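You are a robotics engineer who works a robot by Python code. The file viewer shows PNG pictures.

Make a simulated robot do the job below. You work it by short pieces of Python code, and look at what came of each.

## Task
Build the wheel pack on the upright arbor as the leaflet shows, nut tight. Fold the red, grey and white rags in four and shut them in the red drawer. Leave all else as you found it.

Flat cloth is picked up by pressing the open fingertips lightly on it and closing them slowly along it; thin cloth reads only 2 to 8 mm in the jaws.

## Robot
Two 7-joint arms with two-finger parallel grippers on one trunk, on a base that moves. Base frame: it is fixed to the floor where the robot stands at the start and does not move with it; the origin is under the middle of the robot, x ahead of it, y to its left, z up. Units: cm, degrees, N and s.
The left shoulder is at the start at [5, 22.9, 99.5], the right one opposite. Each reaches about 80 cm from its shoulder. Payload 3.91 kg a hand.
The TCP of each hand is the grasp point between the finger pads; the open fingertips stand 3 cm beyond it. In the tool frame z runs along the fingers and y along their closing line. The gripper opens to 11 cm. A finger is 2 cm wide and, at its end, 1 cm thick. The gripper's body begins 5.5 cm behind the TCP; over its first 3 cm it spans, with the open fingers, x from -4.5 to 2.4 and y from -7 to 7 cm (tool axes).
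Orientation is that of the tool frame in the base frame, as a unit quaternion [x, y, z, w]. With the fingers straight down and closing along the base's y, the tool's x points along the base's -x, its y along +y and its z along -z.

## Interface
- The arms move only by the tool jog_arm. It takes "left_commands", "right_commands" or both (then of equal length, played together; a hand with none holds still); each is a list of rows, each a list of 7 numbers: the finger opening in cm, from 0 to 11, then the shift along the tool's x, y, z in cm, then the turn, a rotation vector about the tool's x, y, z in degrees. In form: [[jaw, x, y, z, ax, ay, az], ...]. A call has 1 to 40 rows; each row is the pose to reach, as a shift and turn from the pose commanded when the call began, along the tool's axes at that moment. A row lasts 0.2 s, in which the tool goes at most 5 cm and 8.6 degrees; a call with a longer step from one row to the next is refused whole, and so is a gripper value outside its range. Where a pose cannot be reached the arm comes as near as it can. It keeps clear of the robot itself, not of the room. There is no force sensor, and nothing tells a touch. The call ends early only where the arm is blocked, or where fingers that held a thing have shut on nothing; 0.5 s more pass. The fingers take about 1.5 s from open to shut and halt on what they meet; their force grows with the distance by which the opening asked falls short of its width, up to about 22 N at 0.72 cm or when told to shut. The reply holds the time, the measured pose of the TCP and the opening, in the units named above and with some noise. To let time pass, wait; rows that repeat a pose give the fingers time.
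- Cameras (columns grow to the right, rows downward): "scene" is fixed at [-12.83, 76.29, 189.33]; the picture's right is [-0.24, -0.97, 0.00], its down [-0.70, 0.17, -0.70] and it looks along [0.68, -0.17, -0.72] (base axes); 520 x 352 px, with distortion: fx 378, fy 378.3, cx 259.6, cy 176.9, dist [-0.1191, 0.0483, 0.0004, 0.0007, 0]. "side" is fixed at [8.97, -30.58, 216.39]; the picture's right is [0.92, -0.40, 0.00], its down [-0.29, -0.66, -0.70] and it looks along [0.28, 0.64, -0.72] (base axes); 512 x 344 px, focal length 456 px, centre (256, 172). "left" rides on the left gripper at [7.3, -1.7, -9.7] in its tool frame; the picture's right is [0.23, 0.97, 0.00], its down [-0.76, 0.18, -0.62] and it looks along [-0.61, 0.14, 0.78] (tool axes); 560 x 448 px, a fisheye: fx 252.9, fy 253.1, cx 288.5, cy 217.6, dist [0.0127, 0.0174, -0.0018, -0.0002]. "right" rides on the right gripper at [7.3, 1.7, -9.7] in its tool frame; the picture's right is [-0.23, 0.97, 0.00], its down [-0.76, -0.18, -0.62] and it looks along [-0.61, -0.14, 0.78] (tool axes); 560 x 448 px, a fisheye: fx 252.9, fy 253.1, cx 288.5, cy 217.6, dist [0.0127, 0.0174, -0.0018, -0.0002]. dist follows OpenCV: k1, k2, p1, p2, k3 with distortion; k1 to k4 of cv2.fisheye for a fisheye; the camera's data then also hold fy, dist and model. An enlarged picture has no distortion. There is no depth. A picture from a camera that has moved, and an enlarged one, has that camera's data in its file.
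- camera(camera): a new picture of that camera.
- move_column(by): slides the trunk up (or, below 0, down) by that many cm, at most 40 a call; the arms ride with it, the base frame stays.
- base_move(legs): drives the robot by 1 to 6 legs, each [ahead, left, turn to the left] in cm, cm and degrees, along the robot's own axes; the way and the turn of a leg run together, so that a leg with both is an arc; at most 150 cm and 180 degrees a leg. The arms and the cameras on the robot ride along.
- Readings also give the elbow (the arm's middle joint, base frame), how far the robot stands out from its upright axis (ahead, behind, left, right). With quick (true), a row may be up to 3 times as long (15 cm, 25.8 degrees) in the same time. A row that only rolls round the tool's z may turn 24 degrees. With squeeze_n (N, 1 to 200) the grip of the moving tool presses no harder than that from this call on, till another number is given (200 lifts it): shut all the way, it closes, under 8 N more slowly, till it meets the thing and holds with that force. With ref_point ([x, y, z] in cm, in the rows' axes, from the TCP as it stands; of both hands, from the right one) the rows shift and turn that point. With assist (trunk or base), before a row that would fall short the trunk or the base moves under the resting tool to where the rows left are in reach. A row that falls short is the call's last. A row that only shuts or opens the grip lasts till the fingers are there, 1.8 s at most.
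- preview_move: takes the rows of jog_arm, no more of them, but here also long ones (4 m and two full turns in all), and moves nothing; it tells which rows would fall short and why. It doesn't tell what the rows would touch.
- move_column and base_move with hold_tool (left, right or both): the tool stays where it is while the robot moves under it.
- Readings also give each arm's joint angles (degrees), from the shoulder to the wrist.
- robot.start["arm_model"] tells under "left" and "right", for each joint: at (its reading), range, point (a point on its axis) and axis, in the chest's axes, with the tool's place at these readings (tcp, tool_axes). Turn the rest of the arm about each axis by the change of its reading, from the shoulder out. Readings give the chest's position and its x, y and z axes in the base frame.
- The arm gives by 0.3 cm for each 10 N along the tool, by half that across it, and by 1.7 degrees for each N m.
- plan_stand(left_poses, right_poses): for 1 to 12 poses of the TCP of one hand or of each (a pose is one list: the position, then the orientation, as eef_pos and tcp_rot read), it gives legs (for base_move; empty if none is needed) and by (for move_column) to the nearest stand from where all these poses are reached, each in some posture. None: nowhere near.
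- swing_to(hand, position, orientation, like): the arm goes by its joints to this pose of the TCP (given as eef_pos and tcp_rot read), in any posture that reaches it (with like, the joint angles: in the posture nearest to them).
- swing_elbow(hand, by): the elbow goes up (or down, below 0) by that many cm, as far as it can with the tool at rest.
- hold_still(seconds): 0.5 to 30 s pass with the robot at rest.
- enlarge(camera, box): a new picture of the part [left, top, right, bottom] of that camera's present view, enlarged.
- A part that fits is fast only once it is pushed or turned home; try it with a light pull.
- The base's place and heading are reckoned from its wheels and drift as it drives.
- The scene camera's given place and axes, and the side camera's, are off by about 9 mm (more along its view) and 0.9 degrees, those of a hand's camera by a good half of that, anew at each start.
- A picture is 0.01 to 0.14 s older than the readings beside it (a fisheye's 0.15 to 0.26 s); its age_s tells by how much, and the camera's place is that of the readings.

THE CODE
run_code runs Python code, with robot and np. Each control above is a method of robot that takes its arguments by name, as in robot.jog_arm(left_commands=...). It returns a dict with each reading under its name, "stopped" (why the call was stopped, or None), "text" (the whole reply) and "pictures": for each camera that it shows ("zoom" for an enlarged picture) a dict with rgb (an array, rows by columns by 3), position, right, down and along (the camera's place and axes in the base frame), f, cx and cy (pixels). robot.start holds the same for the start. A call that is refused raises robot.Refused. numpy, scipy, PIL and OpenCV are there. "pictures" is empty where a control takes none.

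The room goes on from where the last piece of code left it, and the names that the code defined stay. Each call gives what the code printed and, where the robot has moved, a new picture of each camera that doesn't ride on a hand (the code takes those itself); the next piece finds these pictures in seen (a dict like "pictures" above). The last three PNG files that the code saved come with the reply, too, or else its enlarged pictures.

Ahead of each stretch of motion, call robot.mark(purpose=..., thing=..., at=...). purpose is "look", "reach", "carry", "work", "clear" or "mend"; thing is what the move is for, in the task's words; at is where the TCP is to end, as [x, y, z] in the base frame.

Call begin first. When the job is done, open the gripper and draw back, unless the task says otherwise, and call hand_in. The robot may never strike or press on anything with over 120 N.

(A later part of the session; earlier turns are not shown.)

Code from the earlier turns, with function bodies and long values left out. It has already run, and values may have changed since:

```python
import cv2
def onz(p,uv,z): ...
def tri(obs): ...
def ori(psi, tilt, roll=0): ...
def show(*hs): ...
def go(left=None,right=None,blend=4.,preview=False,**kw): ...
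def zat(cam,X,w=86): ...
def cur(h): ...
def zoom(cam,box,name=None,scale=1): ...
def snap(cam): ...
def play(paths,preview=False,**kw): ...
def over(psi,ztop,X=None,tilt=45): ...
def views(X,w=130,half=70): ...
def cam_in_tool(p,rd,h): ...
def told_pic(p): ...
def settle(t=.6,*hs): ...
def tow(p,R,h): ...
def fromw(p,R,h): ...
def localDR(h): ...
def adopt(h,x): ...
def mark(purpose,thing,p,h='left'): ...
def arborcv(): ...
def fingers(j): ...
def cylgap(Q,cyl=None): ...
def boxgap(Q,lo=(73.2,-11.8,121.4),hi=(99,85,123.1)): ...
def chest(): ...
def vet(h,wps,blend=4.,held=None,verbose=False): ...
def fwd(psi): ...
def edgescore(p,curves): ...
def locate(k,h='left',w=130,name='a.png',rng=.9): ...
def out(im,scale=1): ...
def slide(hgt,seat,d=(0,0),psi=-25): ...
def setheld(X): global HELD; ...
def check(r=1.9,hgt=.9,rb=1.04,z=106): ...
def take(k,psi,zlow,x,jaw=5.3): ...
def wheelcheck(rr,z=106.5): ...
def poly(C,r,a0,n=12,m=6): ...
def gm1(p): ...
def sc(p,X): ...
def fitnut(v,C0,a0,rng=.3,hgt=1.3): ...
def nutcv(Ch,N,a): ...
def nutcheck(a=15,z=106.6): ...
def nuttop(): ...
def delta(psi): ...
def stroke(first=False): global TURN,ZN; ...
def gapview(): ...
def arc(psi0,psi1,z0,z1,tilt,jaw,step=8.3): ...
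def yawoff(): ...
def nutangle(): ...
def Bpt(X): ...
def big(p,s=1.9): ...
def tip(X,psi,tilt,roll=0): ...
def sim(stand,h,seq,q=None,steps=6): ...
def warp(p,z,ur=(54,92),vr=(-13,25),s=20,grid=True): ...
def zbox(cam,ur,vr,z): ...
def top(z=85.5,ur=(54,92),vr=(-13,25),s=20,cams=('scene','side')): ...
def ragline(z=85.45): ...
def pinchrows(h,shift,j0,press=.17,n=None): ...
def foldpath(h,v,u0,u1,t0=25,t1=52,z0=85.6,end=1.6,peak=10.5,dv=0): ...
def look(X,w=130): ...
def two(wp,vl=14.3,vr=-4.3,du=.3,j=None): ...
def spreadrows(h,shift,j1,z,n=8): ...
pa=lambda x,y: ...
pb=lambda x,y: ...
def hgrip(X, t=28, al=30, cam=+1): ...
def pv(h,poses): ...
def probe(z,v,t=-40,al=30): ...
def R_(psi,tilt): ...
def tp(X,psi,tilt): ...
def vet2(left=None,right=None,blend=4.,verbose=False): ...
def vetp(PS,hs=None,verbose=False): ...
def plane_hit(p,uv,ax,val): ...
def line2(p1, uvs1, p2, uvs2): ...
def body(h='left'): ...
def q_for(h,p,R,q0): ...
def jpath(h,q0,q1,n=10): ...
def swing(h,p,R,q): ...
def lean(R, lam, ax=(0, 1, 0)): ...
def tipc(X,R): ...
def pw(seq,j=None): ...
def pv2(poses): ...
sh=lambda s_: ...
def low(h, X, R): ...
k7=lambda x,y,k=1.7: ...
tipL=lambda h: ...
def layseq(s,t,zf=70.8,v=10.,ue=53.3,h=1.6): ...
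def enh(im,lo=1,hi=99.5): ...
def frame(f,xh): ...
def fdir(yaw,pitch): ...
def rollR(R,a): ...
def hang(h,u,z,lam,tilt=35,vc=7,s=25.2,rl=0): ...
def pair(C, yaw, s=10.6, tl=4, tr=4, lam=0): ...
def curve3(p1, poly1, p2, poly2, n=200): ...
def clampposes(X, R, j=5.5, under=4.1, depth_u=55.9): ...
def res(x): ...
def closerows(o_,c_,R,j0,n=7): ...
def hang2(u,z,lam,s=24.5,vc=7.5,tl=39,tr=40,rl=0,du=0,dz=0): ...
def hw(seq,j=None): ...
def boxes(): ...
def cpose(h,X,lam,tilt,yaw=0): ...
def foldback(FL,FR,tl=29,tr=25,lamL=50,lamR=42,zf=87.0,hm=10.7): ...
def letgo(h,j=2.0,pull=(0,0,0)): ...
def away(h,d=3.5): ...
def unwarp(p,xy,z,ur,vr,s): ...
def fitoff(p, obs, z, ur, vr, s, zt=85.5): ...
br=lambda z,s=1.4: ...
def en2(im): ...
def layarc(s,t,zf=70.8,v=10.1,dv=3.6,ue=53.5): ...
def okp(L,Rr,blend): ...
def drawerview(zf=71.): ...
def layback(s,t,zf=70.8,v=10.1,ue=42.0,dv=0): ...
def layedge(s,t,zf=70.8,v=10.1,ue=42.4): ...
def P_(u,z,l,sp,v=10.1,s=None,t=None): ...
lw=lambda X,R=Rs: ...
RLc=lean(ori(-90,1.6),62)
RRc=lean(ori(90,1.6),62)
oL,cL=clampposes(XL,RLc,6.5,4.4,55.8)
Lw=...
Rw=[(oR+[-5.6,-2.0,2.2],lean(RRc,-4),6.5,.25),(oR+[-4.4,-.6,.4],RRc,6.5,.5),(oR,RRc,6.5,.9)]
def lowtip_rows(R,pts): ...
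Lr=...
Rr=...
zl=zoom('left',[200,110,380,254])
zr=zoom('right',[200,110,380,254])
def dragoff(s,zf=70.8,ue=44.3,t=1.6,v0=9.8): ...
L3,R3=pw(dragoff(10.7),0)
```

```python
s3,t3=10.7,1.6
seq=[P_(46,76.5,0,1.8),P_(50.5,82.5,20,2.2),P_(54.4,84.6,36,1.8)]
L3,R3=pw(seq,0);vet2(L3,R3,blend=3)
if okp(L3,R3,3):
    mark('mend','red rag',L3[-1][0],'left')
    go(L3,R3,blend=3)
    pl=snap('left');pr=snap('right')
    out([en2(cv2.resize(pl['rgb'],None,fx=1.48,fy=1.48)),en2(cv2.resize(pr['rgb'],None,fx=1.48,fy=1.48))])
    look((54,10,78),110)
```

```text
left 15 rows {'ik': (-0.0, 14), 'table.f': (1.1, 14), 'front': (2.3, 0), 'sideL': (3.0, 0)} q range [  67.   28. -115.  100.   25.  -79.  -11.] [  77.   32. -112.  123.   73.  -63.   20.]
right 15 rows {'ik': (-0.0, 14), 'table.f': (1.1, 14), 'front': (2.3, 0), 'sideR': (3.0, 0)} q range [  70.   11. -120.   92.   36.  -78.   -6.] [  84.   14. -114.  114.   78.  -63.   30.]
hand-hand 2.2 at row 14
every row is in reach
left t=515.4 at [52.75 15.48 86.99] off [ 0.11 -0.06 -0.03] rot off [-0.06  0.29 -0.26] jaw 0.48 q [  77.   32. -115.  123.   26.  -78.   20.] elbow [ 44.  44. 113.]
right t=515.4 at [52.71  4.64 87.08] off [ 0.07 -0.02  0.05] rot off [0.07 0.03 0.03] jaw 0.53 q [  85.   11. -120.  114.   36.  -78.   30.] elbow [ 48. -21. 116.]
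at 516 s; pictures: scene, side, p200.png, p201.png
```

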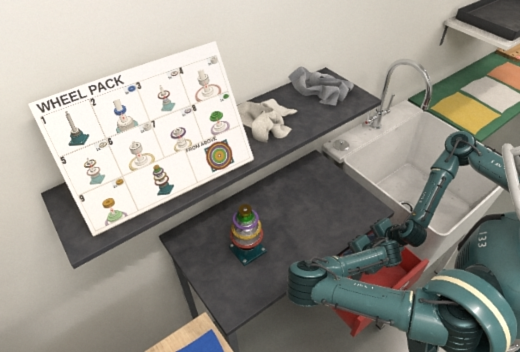

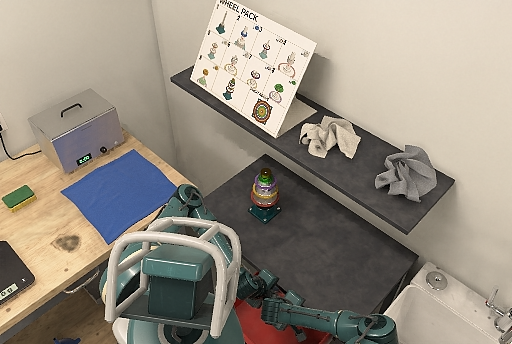

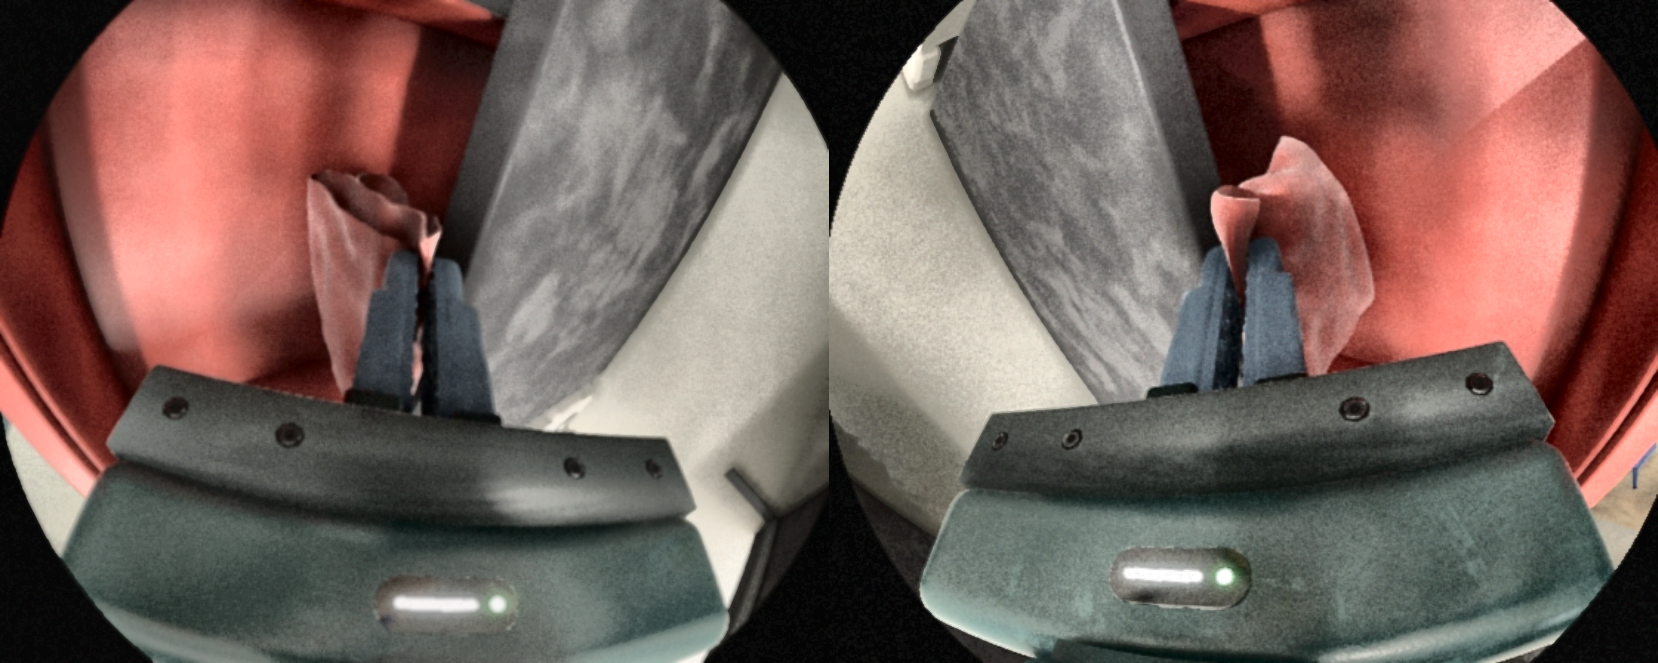

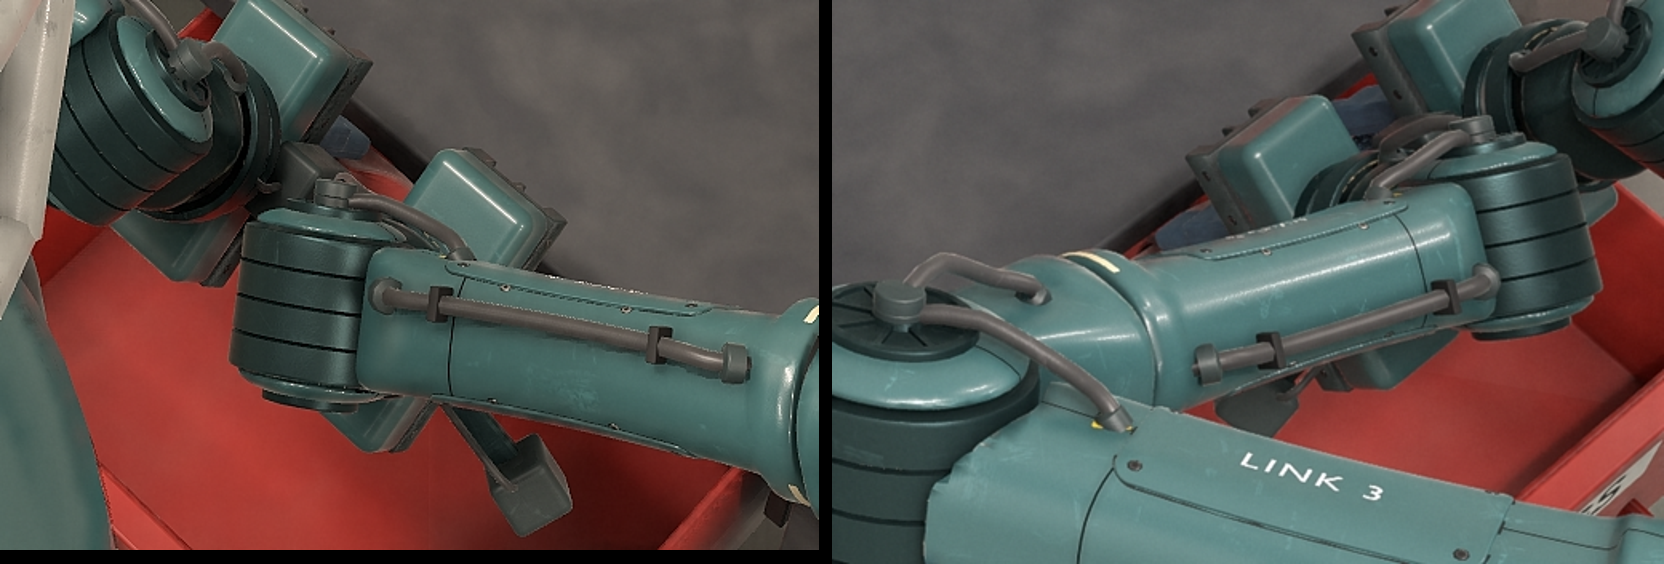

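```python
print(tri([(pl,(209.5,120)),(pr,(367,203))]))
for v in(1.5,2.5,3.5): print(plane_hit(pr,(308,92.6),1,v))
for v in(15,16,17): print(plane_hit(pl,(209.5,120),1,v),plane_hit(pl,(255,118),1,v))
zr=zoom('right',[220,60,420,260]);zl=zoom('left',[150,80,350,280])
out([en2(cv2.resize(zl['rgb'],None,fx=1.48,fy=1.48)),en2(cv2.resize(zr['rgb'],None,fx=1.48,fy=1.48))])
```

```text
(array([54.22, 15.15, 73.33]), array([0., 0.]))
[55.46  1.5  79.04]
[57.99  2.5  75.35]
[60.51  3.5  71.65]
[54.37 15.   72.94] [59.05 15.   73.1 ]
[53.37 16.   75.47] [57.47 16.   75.62]
[52.36 17.   78.  ] [55.9  17.   78.13]
at 516 s; pictures: p202.png
```

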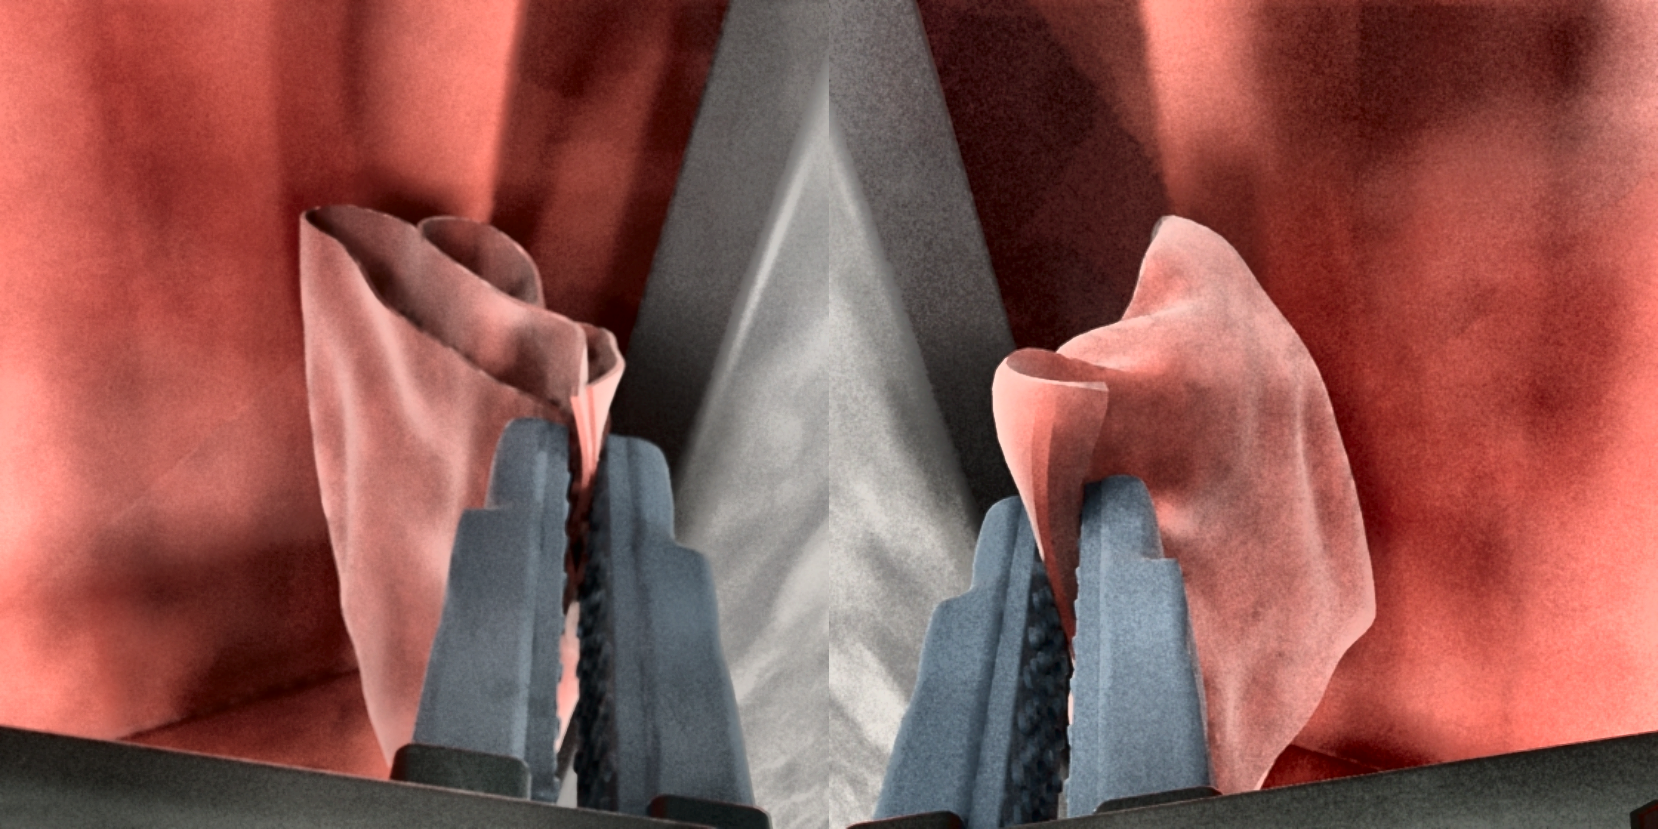

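```python
seq=[P_(54.5,82.2,36,1.4),P_(50.5,81.0,30,1.6),P_(47.3,79.0,18,1.6)]
L3,R3=pw(seq,0);vet2(L3,R3,blend=1.2)
mark('carry','red rag',tipc((43,15.4,72.4),lean(ori(-90,1.6),-17))[0],'left')
go(L3,R3,blend=1.2)
pl=snap('left');pr=snap('right')
zr=zoom('right',[170,70,390,290]);zl=zoom('left',[180,80,400,300])
out([en2(cv2.resize(zl['rgb'],None,fx=1.48,fy=1.48)),en2(cv2.resize(zr['rgb'],None,fx=1.48,fy=1.48))])
ur=(40,62);vr=(-4,24)
out([en2(warp(pl,70.9,ur,vr,29)),en2(warp(pr,71.2,ur,vr,29))])
```

```text
left 9 rows {'ik': (-0.0, 8), 'table.f': (1.0, 0), 'front': (3.2, 8)} q range [  72.   31. -117.  121.   22.  -78.   17.] [  76.   31. -116.  123.   38.  -73.   22.]
right 9 rows {'ik': (-0.0, 8), 'table.f': (1.0, 0), 'front': (3.2, 8)} q range [  79.   10. -122.  112.   33.  -77.   26.] [  84.   11. -120.  114.   47.  -71.   32.]
hand-hand 2.2 at row 0
left t=518.7 at [46.46 15.48 81.8 ] off [ 0.09 -0.05 -0.05] rot off [ 0.04 -0.24 -0.02] jaw 0.48 q [  72.   31. -116.  121.   38.  -73.   17.] elbow [ 43.  44. 111.]
right t=518.7 at [46.38  4.63 81.84] off [ 0.01 -0.03 -0.01] rot off [-0.04  0.26  0.04] jaw 0.53 q [  79.   12. -120.  113.   47.  -71.   26.] elbow [ 47. -21. 113.]
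at 519 s; pictures: scene, side, p203.png, p204.png
```

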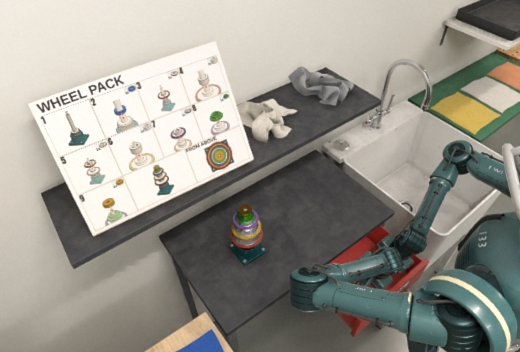

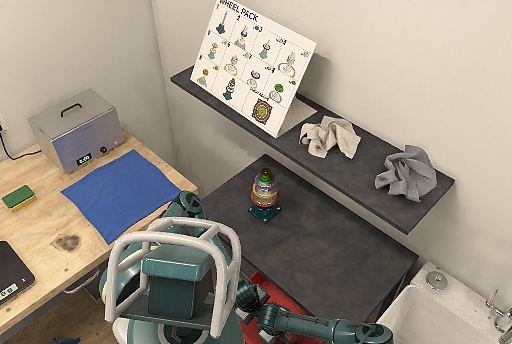

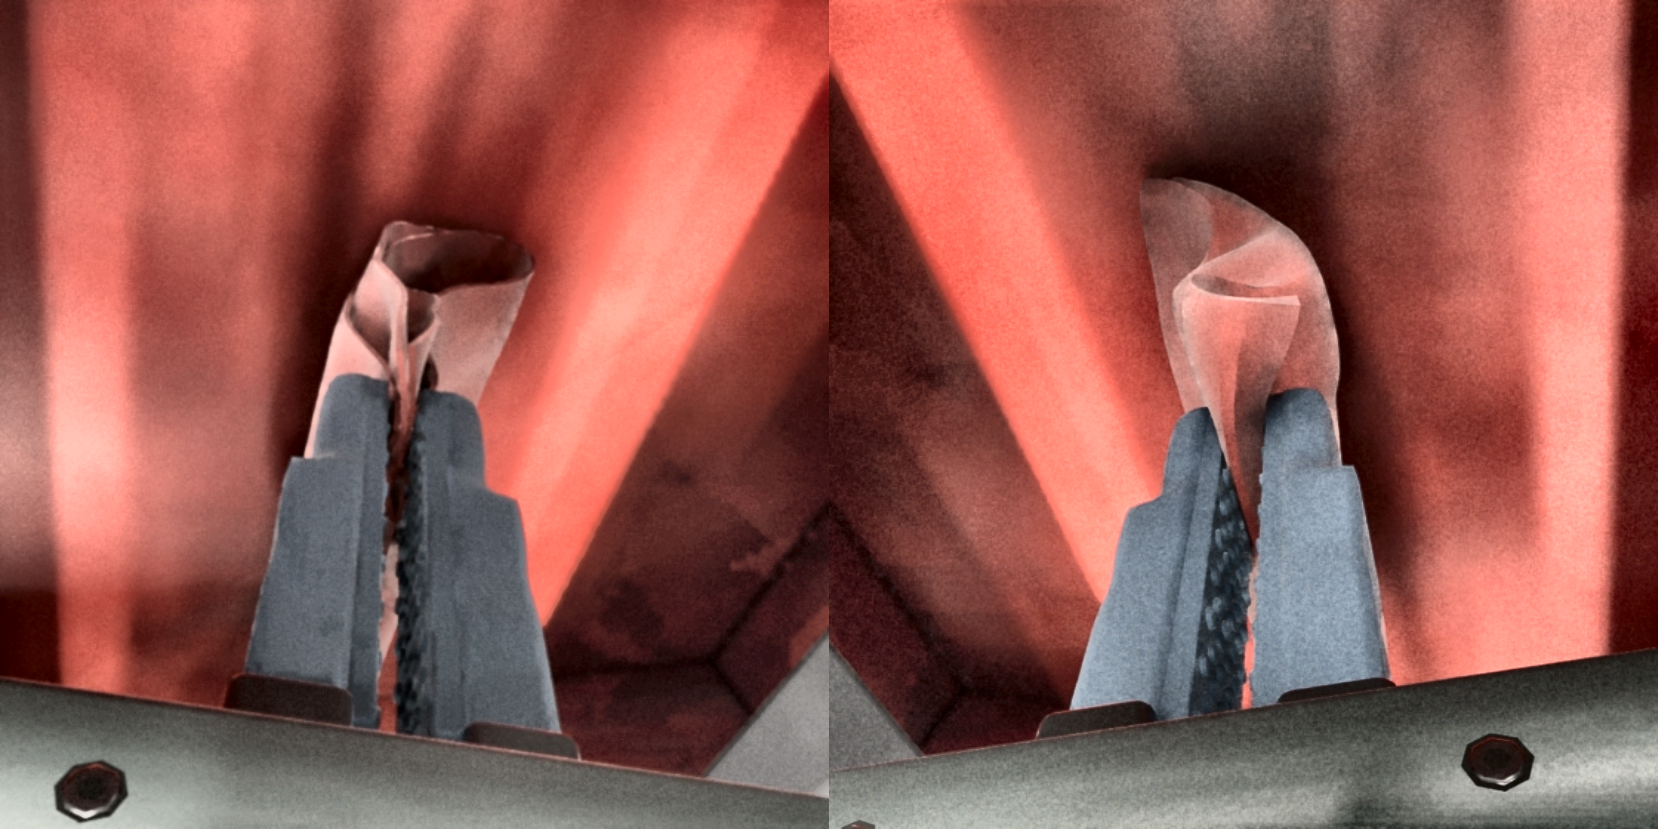

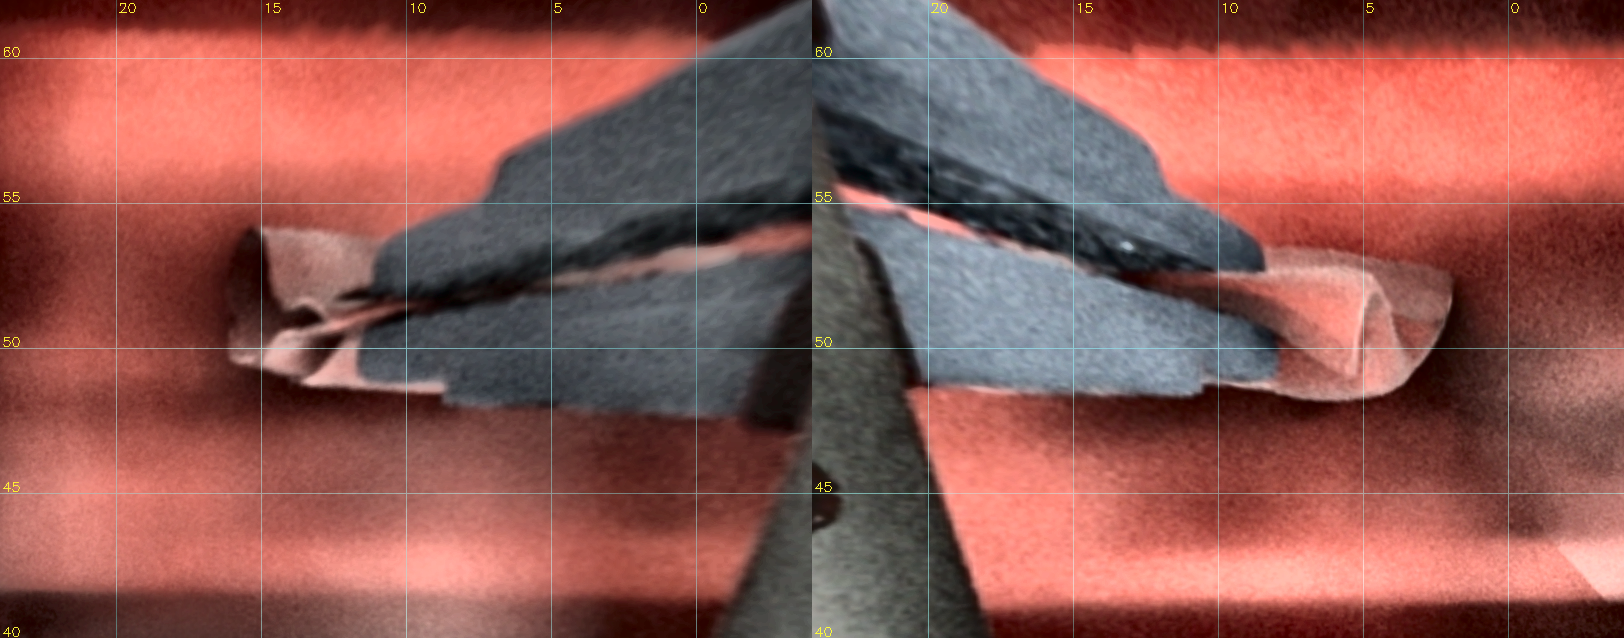

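```python
seq=[P_(44.6,76.5,1,1.6),P_(43.1,74.1,-13,1.4),P_(42.4,72.4,-20,1.0)]
L3,R3=pw(seq,0);vet2(L3,R3,blend=1.2)
go(L3,R3,blend=1.2)
drawerview()
```

```text
left 16 rows {'ik': (-0.0, 15), 'front': (1.7, 13), 'front.f': (2.9, 15), 'sideL': (2.1, 15)} q range [  66.   27. -116.   95.   40.  -72.  -19.] [  72.   31. -112.  121.   85.  -64.   16.]
right 16 rows {'ik': (-0.0, 15), 'front': (1.7, 13), 'front.f': (2.9, 15), 'sideR': (2.2, 15)} q range [  68.   12. -119.   87.   49.  -70.  -14.] [  79.   13. -114.  112.   90.  -63.   24.]
hand-hand 2.2 at row 15
left t=522.2 at [43.55 15.51 75.17] off [ 0.13 -0.02 -0.05] rot off [-0.16 -0.13 -0.3 ] jaw 0.48 q [  66.   27. -111.   95.   84.  -65.  -19.] elbow [ 43.  42. 108.]
right t=522.2 at [43.46  4.63 75.29] off [ 0.04 -0.04  0.07] rot off [-0.13  0.15  0.19] jaw 0.53 q [  68.   12. -113.   87.   90.  -65.  -15.] elbow [ 46. -21. 108.]
at 522 s; pictures: scene, side, p205.png
```

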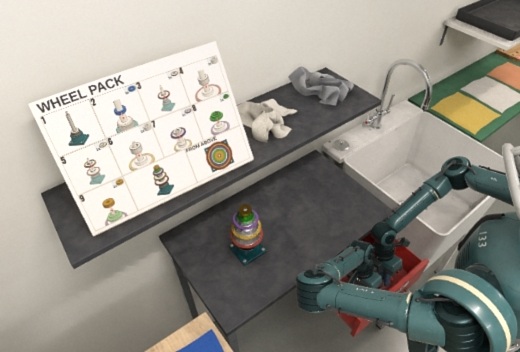

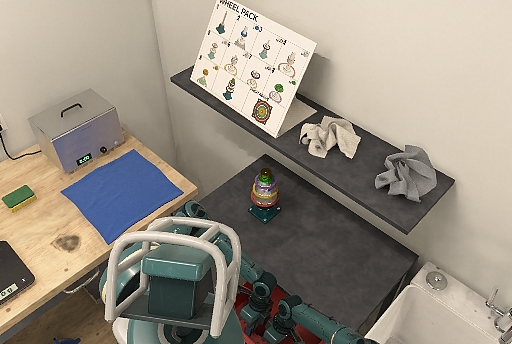

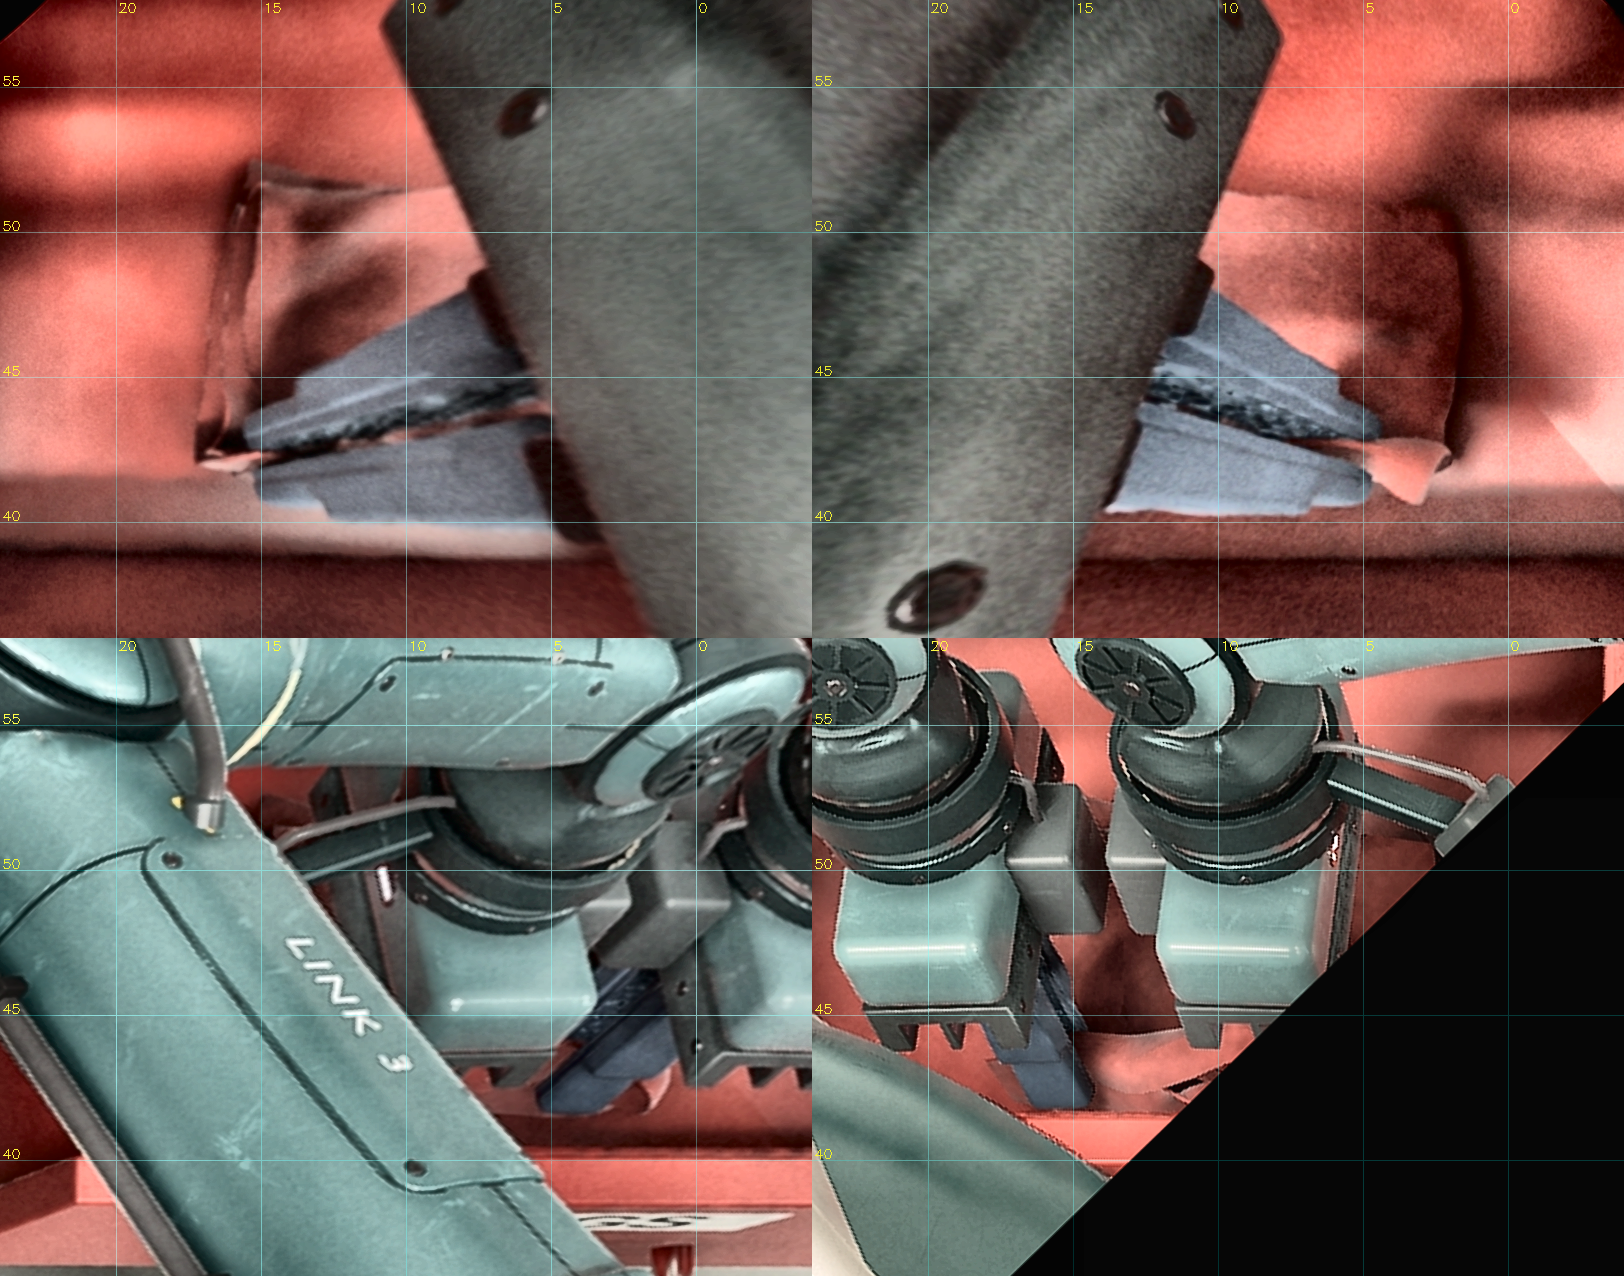

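```python
def release_up(h,n=7):
    p,R=cur(h)
    r_=[(p+[-.25,0,.15],R,1.5),(p+[-.55,0,.45],R,2.4),(p+[-.7,0,1.0],R,2.8)]
    for k in range(1,n+1): r_.append((p+[-.7+.1*k*k*.5,0,1+.75*k+.12*k*k],lean(R,2.5*k),2.8+.1*k))
    return r_
P={h:release_up(h) for h in('left','right')}
vetp(P)
mark('clear','red rag',P['left'][-1][0],'left')
play(P);show('left','right')
drawerview(71.3)
```

```text
left 10 rows {'ik': (-0.0, 9), 'front': (1.3, 1), 'front.f': (0.9, 2), 'sideL': (2.3, 0)} q range [  66.   27. -112.   96.   73.  -72.  -18.] [  81.   34. -109.  119.   84.  -65.    1.]
right 10 rows {'ik': (-0.0, 9), 'front': (1.3, 1), 'front.f': (0.9, 2), 'sideR': (2.3, 0)} q range [  68.   12. -114.   88.   79.  -69.  -14.] [  85.   16. -111.  111.   89.  -64.    7.]
hand-hand 2.2 at row 4
left t=524.7 at [45.26 15.56 87.34] off [ 0.08  0.03 -0.01] rot off [-0.11 -0.05  0.05] jaw 3.53 q [  82.   33. -110.  119.   74.  -71.    1.] elbow [ 44.  45. 115.]
right t=524.7 at [45.27  4.64 87.44] off [ 0.09 -0.03  0.09] rot off [-0.23  0.2  -0.17] jaw 3.43 q [  85.   16. -111.  110.   80.  -69.    7.] elbow [ 48. -23. 117.]
at 525 s; pictures: scene, side, p206.png
```

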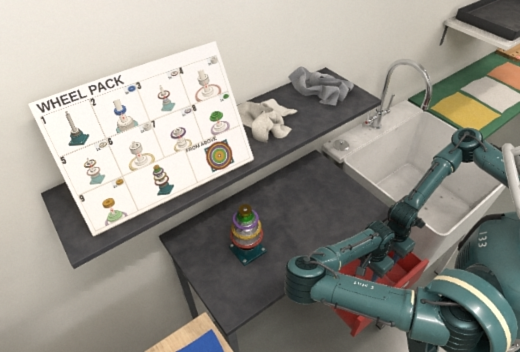

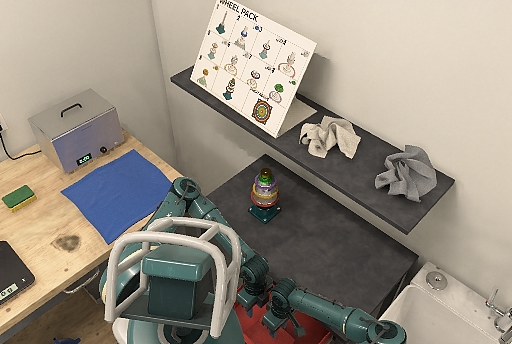

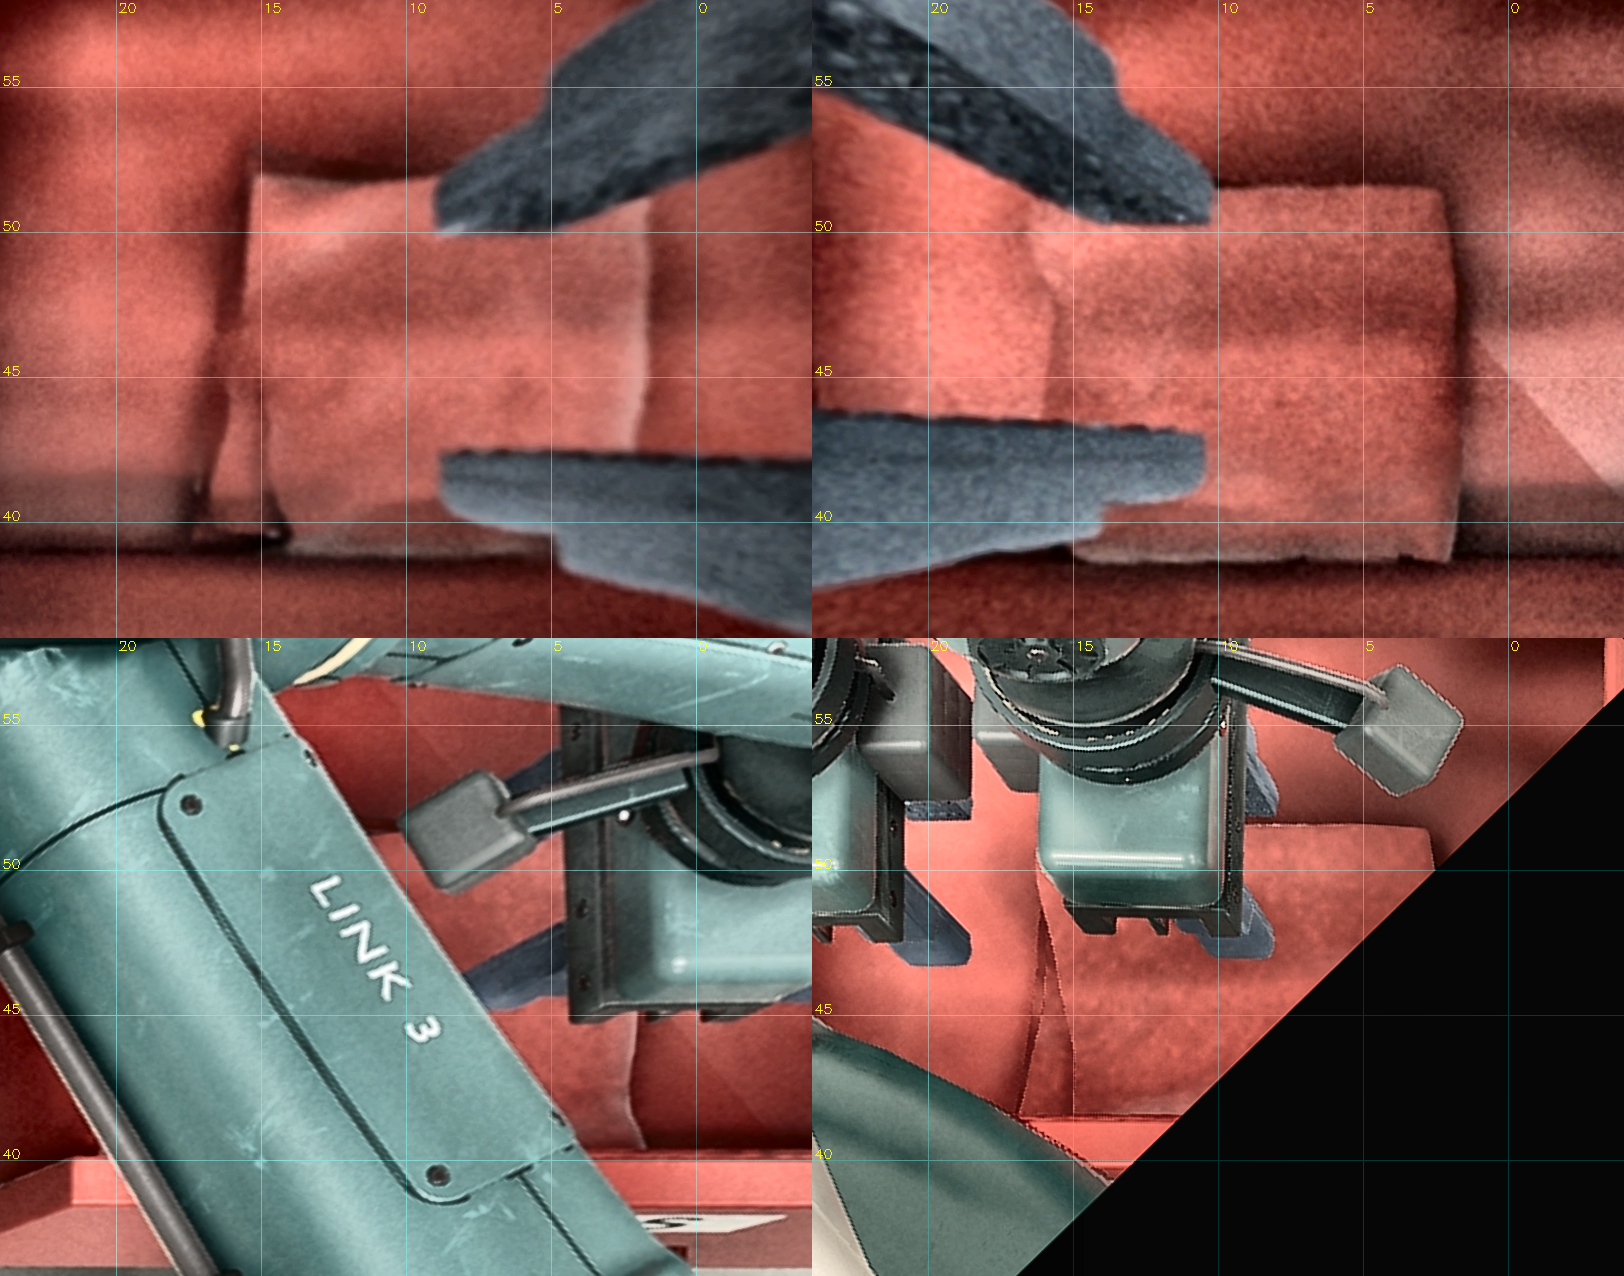

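```python
a=zat('left',(42,15,71.3),130);b=zat('right',(44,7,71.3),200)
out([en2(big(a,1.48)),en2(big(b,1.48))])
out([big(zat('side',(84,22,126),80),1.6),big(zat('scene',(84,22,126),80),1.6),big(zat('side',(86,-1,126),80),1.6),big(zat('scene',(86,-1,126),80),1.6)])
```

```text
at 525 s; pictures: p207.png, p208.png
```

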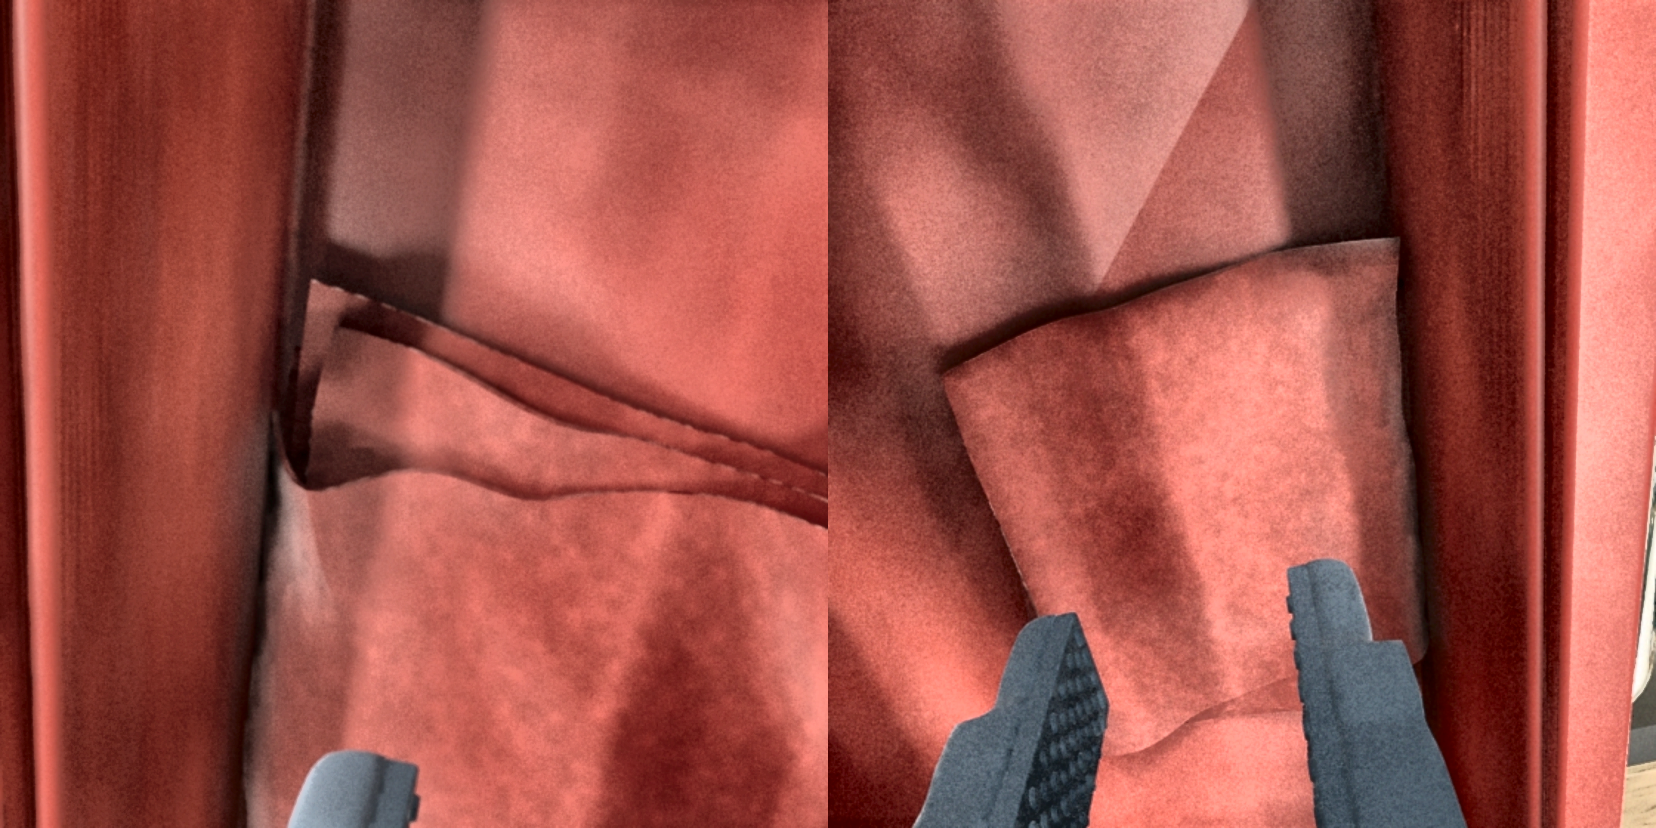

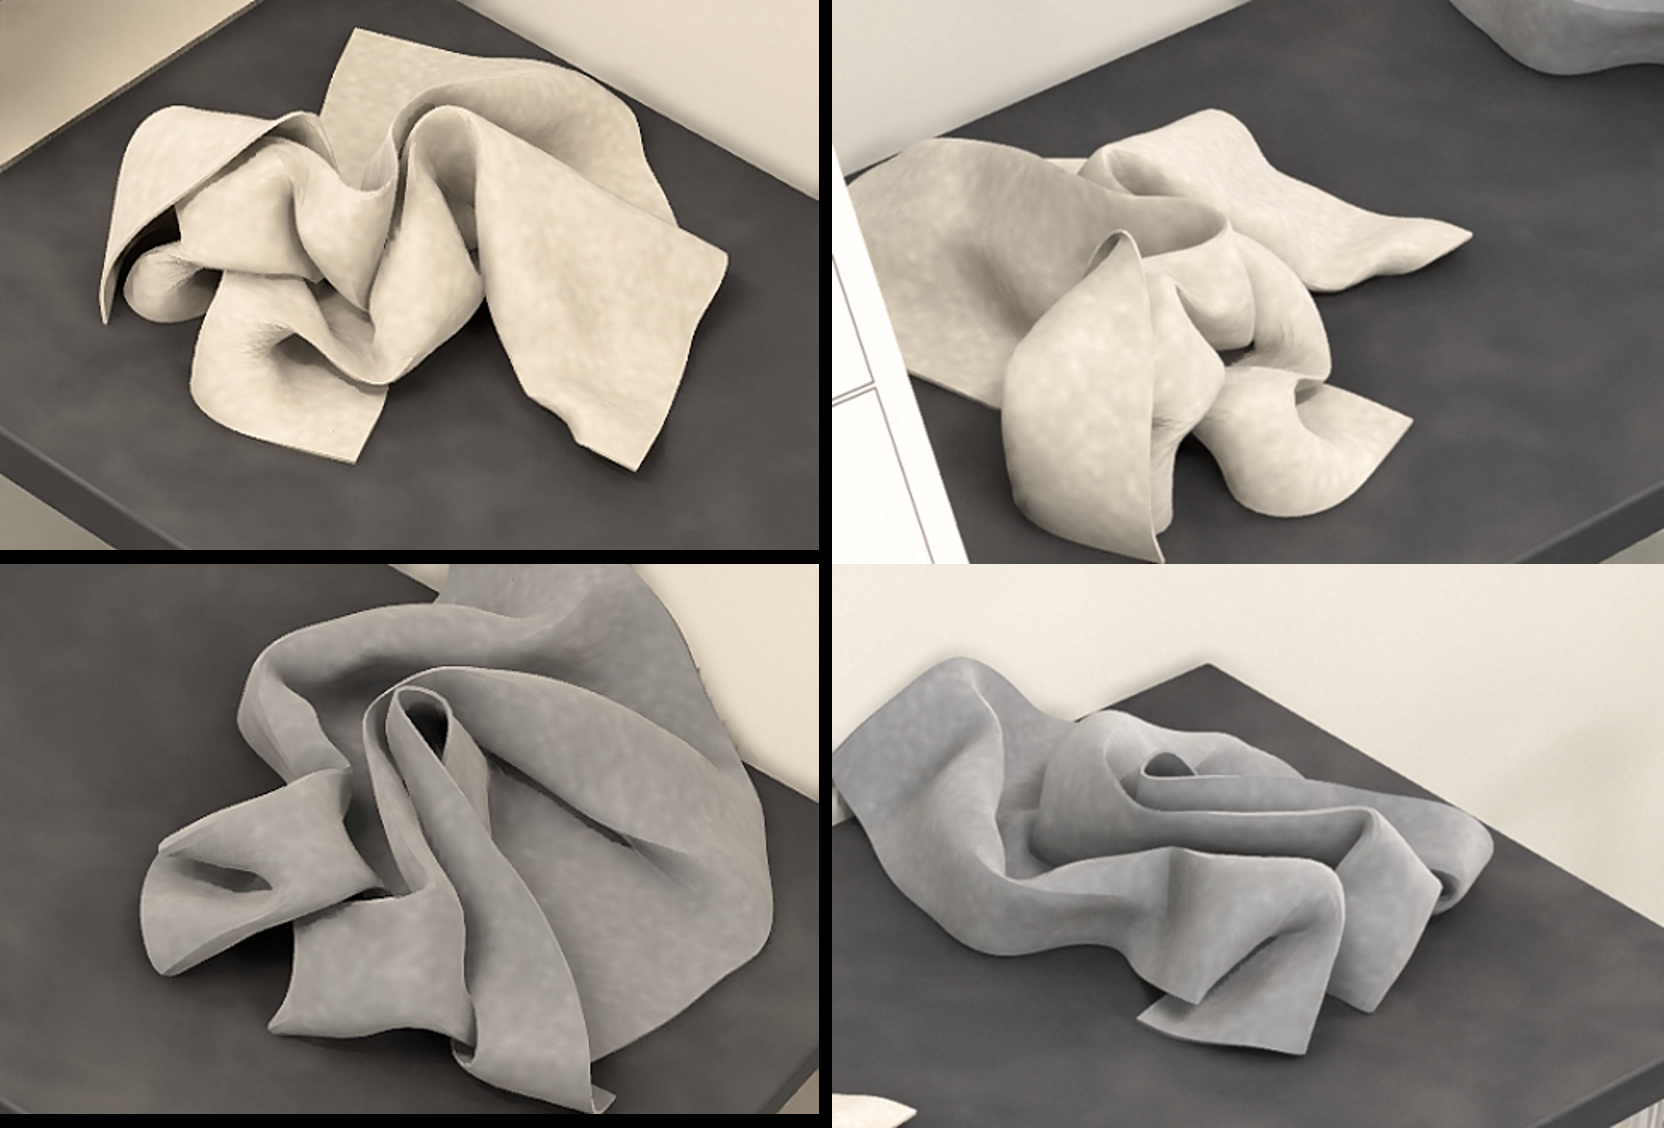

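```python
ws=zat('side',(84,22,126),80);wc=zat('scene',(84,22,126),80)
def t2(a,b,ps=ws,pc=wc,k=1.6,ox=832,oy=0):
    return tri([(ps,(a[0]/k,(a[1]-oy)/k)),(pc,((b[0]-ox)/k,(b[1]-oy)/k))])
for n,a,b in(('A',(105,323),(1163,560)),('B',(355,462),(1413,420)),('C',(636,470),(1473,234))):
    print(n,t2(a,b))
print('D',onz(ws,(356/1.6,28/1.6),123.3))
ur=(71,98);vr=(8,38)
out([warp(zbox('scene',ur,vr,123.3),123.3,ur,vr,27),warp(zbox('side',ur,vr,123.3),123.3,ur,vr,27)])
```

```text
A (array([ 78.84,  28.81, 123.23]), array([0.06, 0.06]))
B (array([ 79.3 ,  19.89, 123.25]), array([0.04, 0.04]))
C (array([ 84.07,  13.64, 123.86]), array([0.05, 0.05]))
D [ 94.69  31.91 123.3 ]
at 525 s; pictures: p209.png
```

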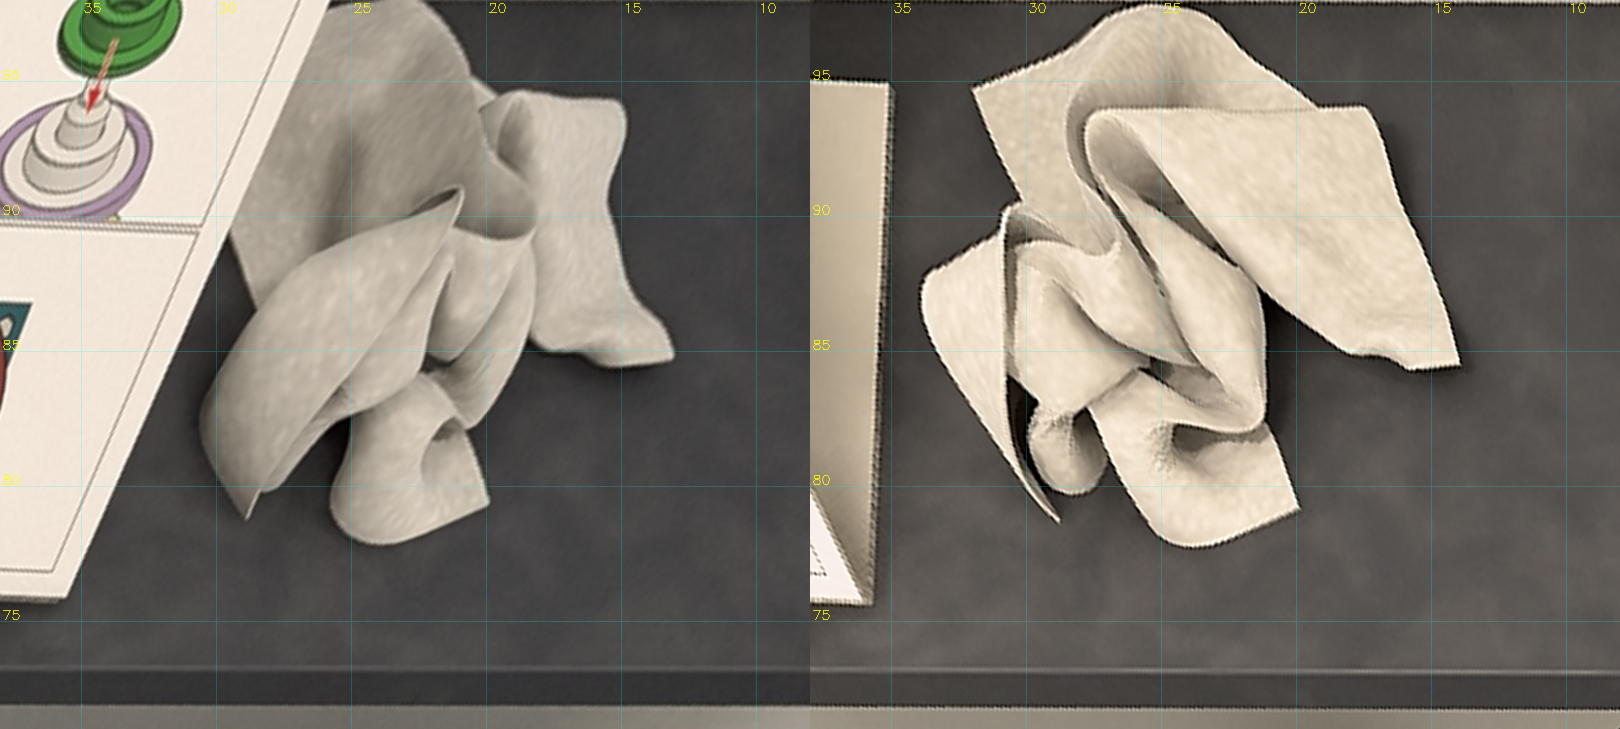

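```python
a_s=zat('side',(81,27,125),44);a_c=zat('scene',(81,27,125),44)
out([big(a_s,1.6),big(a_c,1.6)])
print(a_s['rgb'].shape,a_c['rgb'].shape)
```

```text
(344, 512, 3) (353, 520, 3)
at 525 s; pictures: p210.png
```

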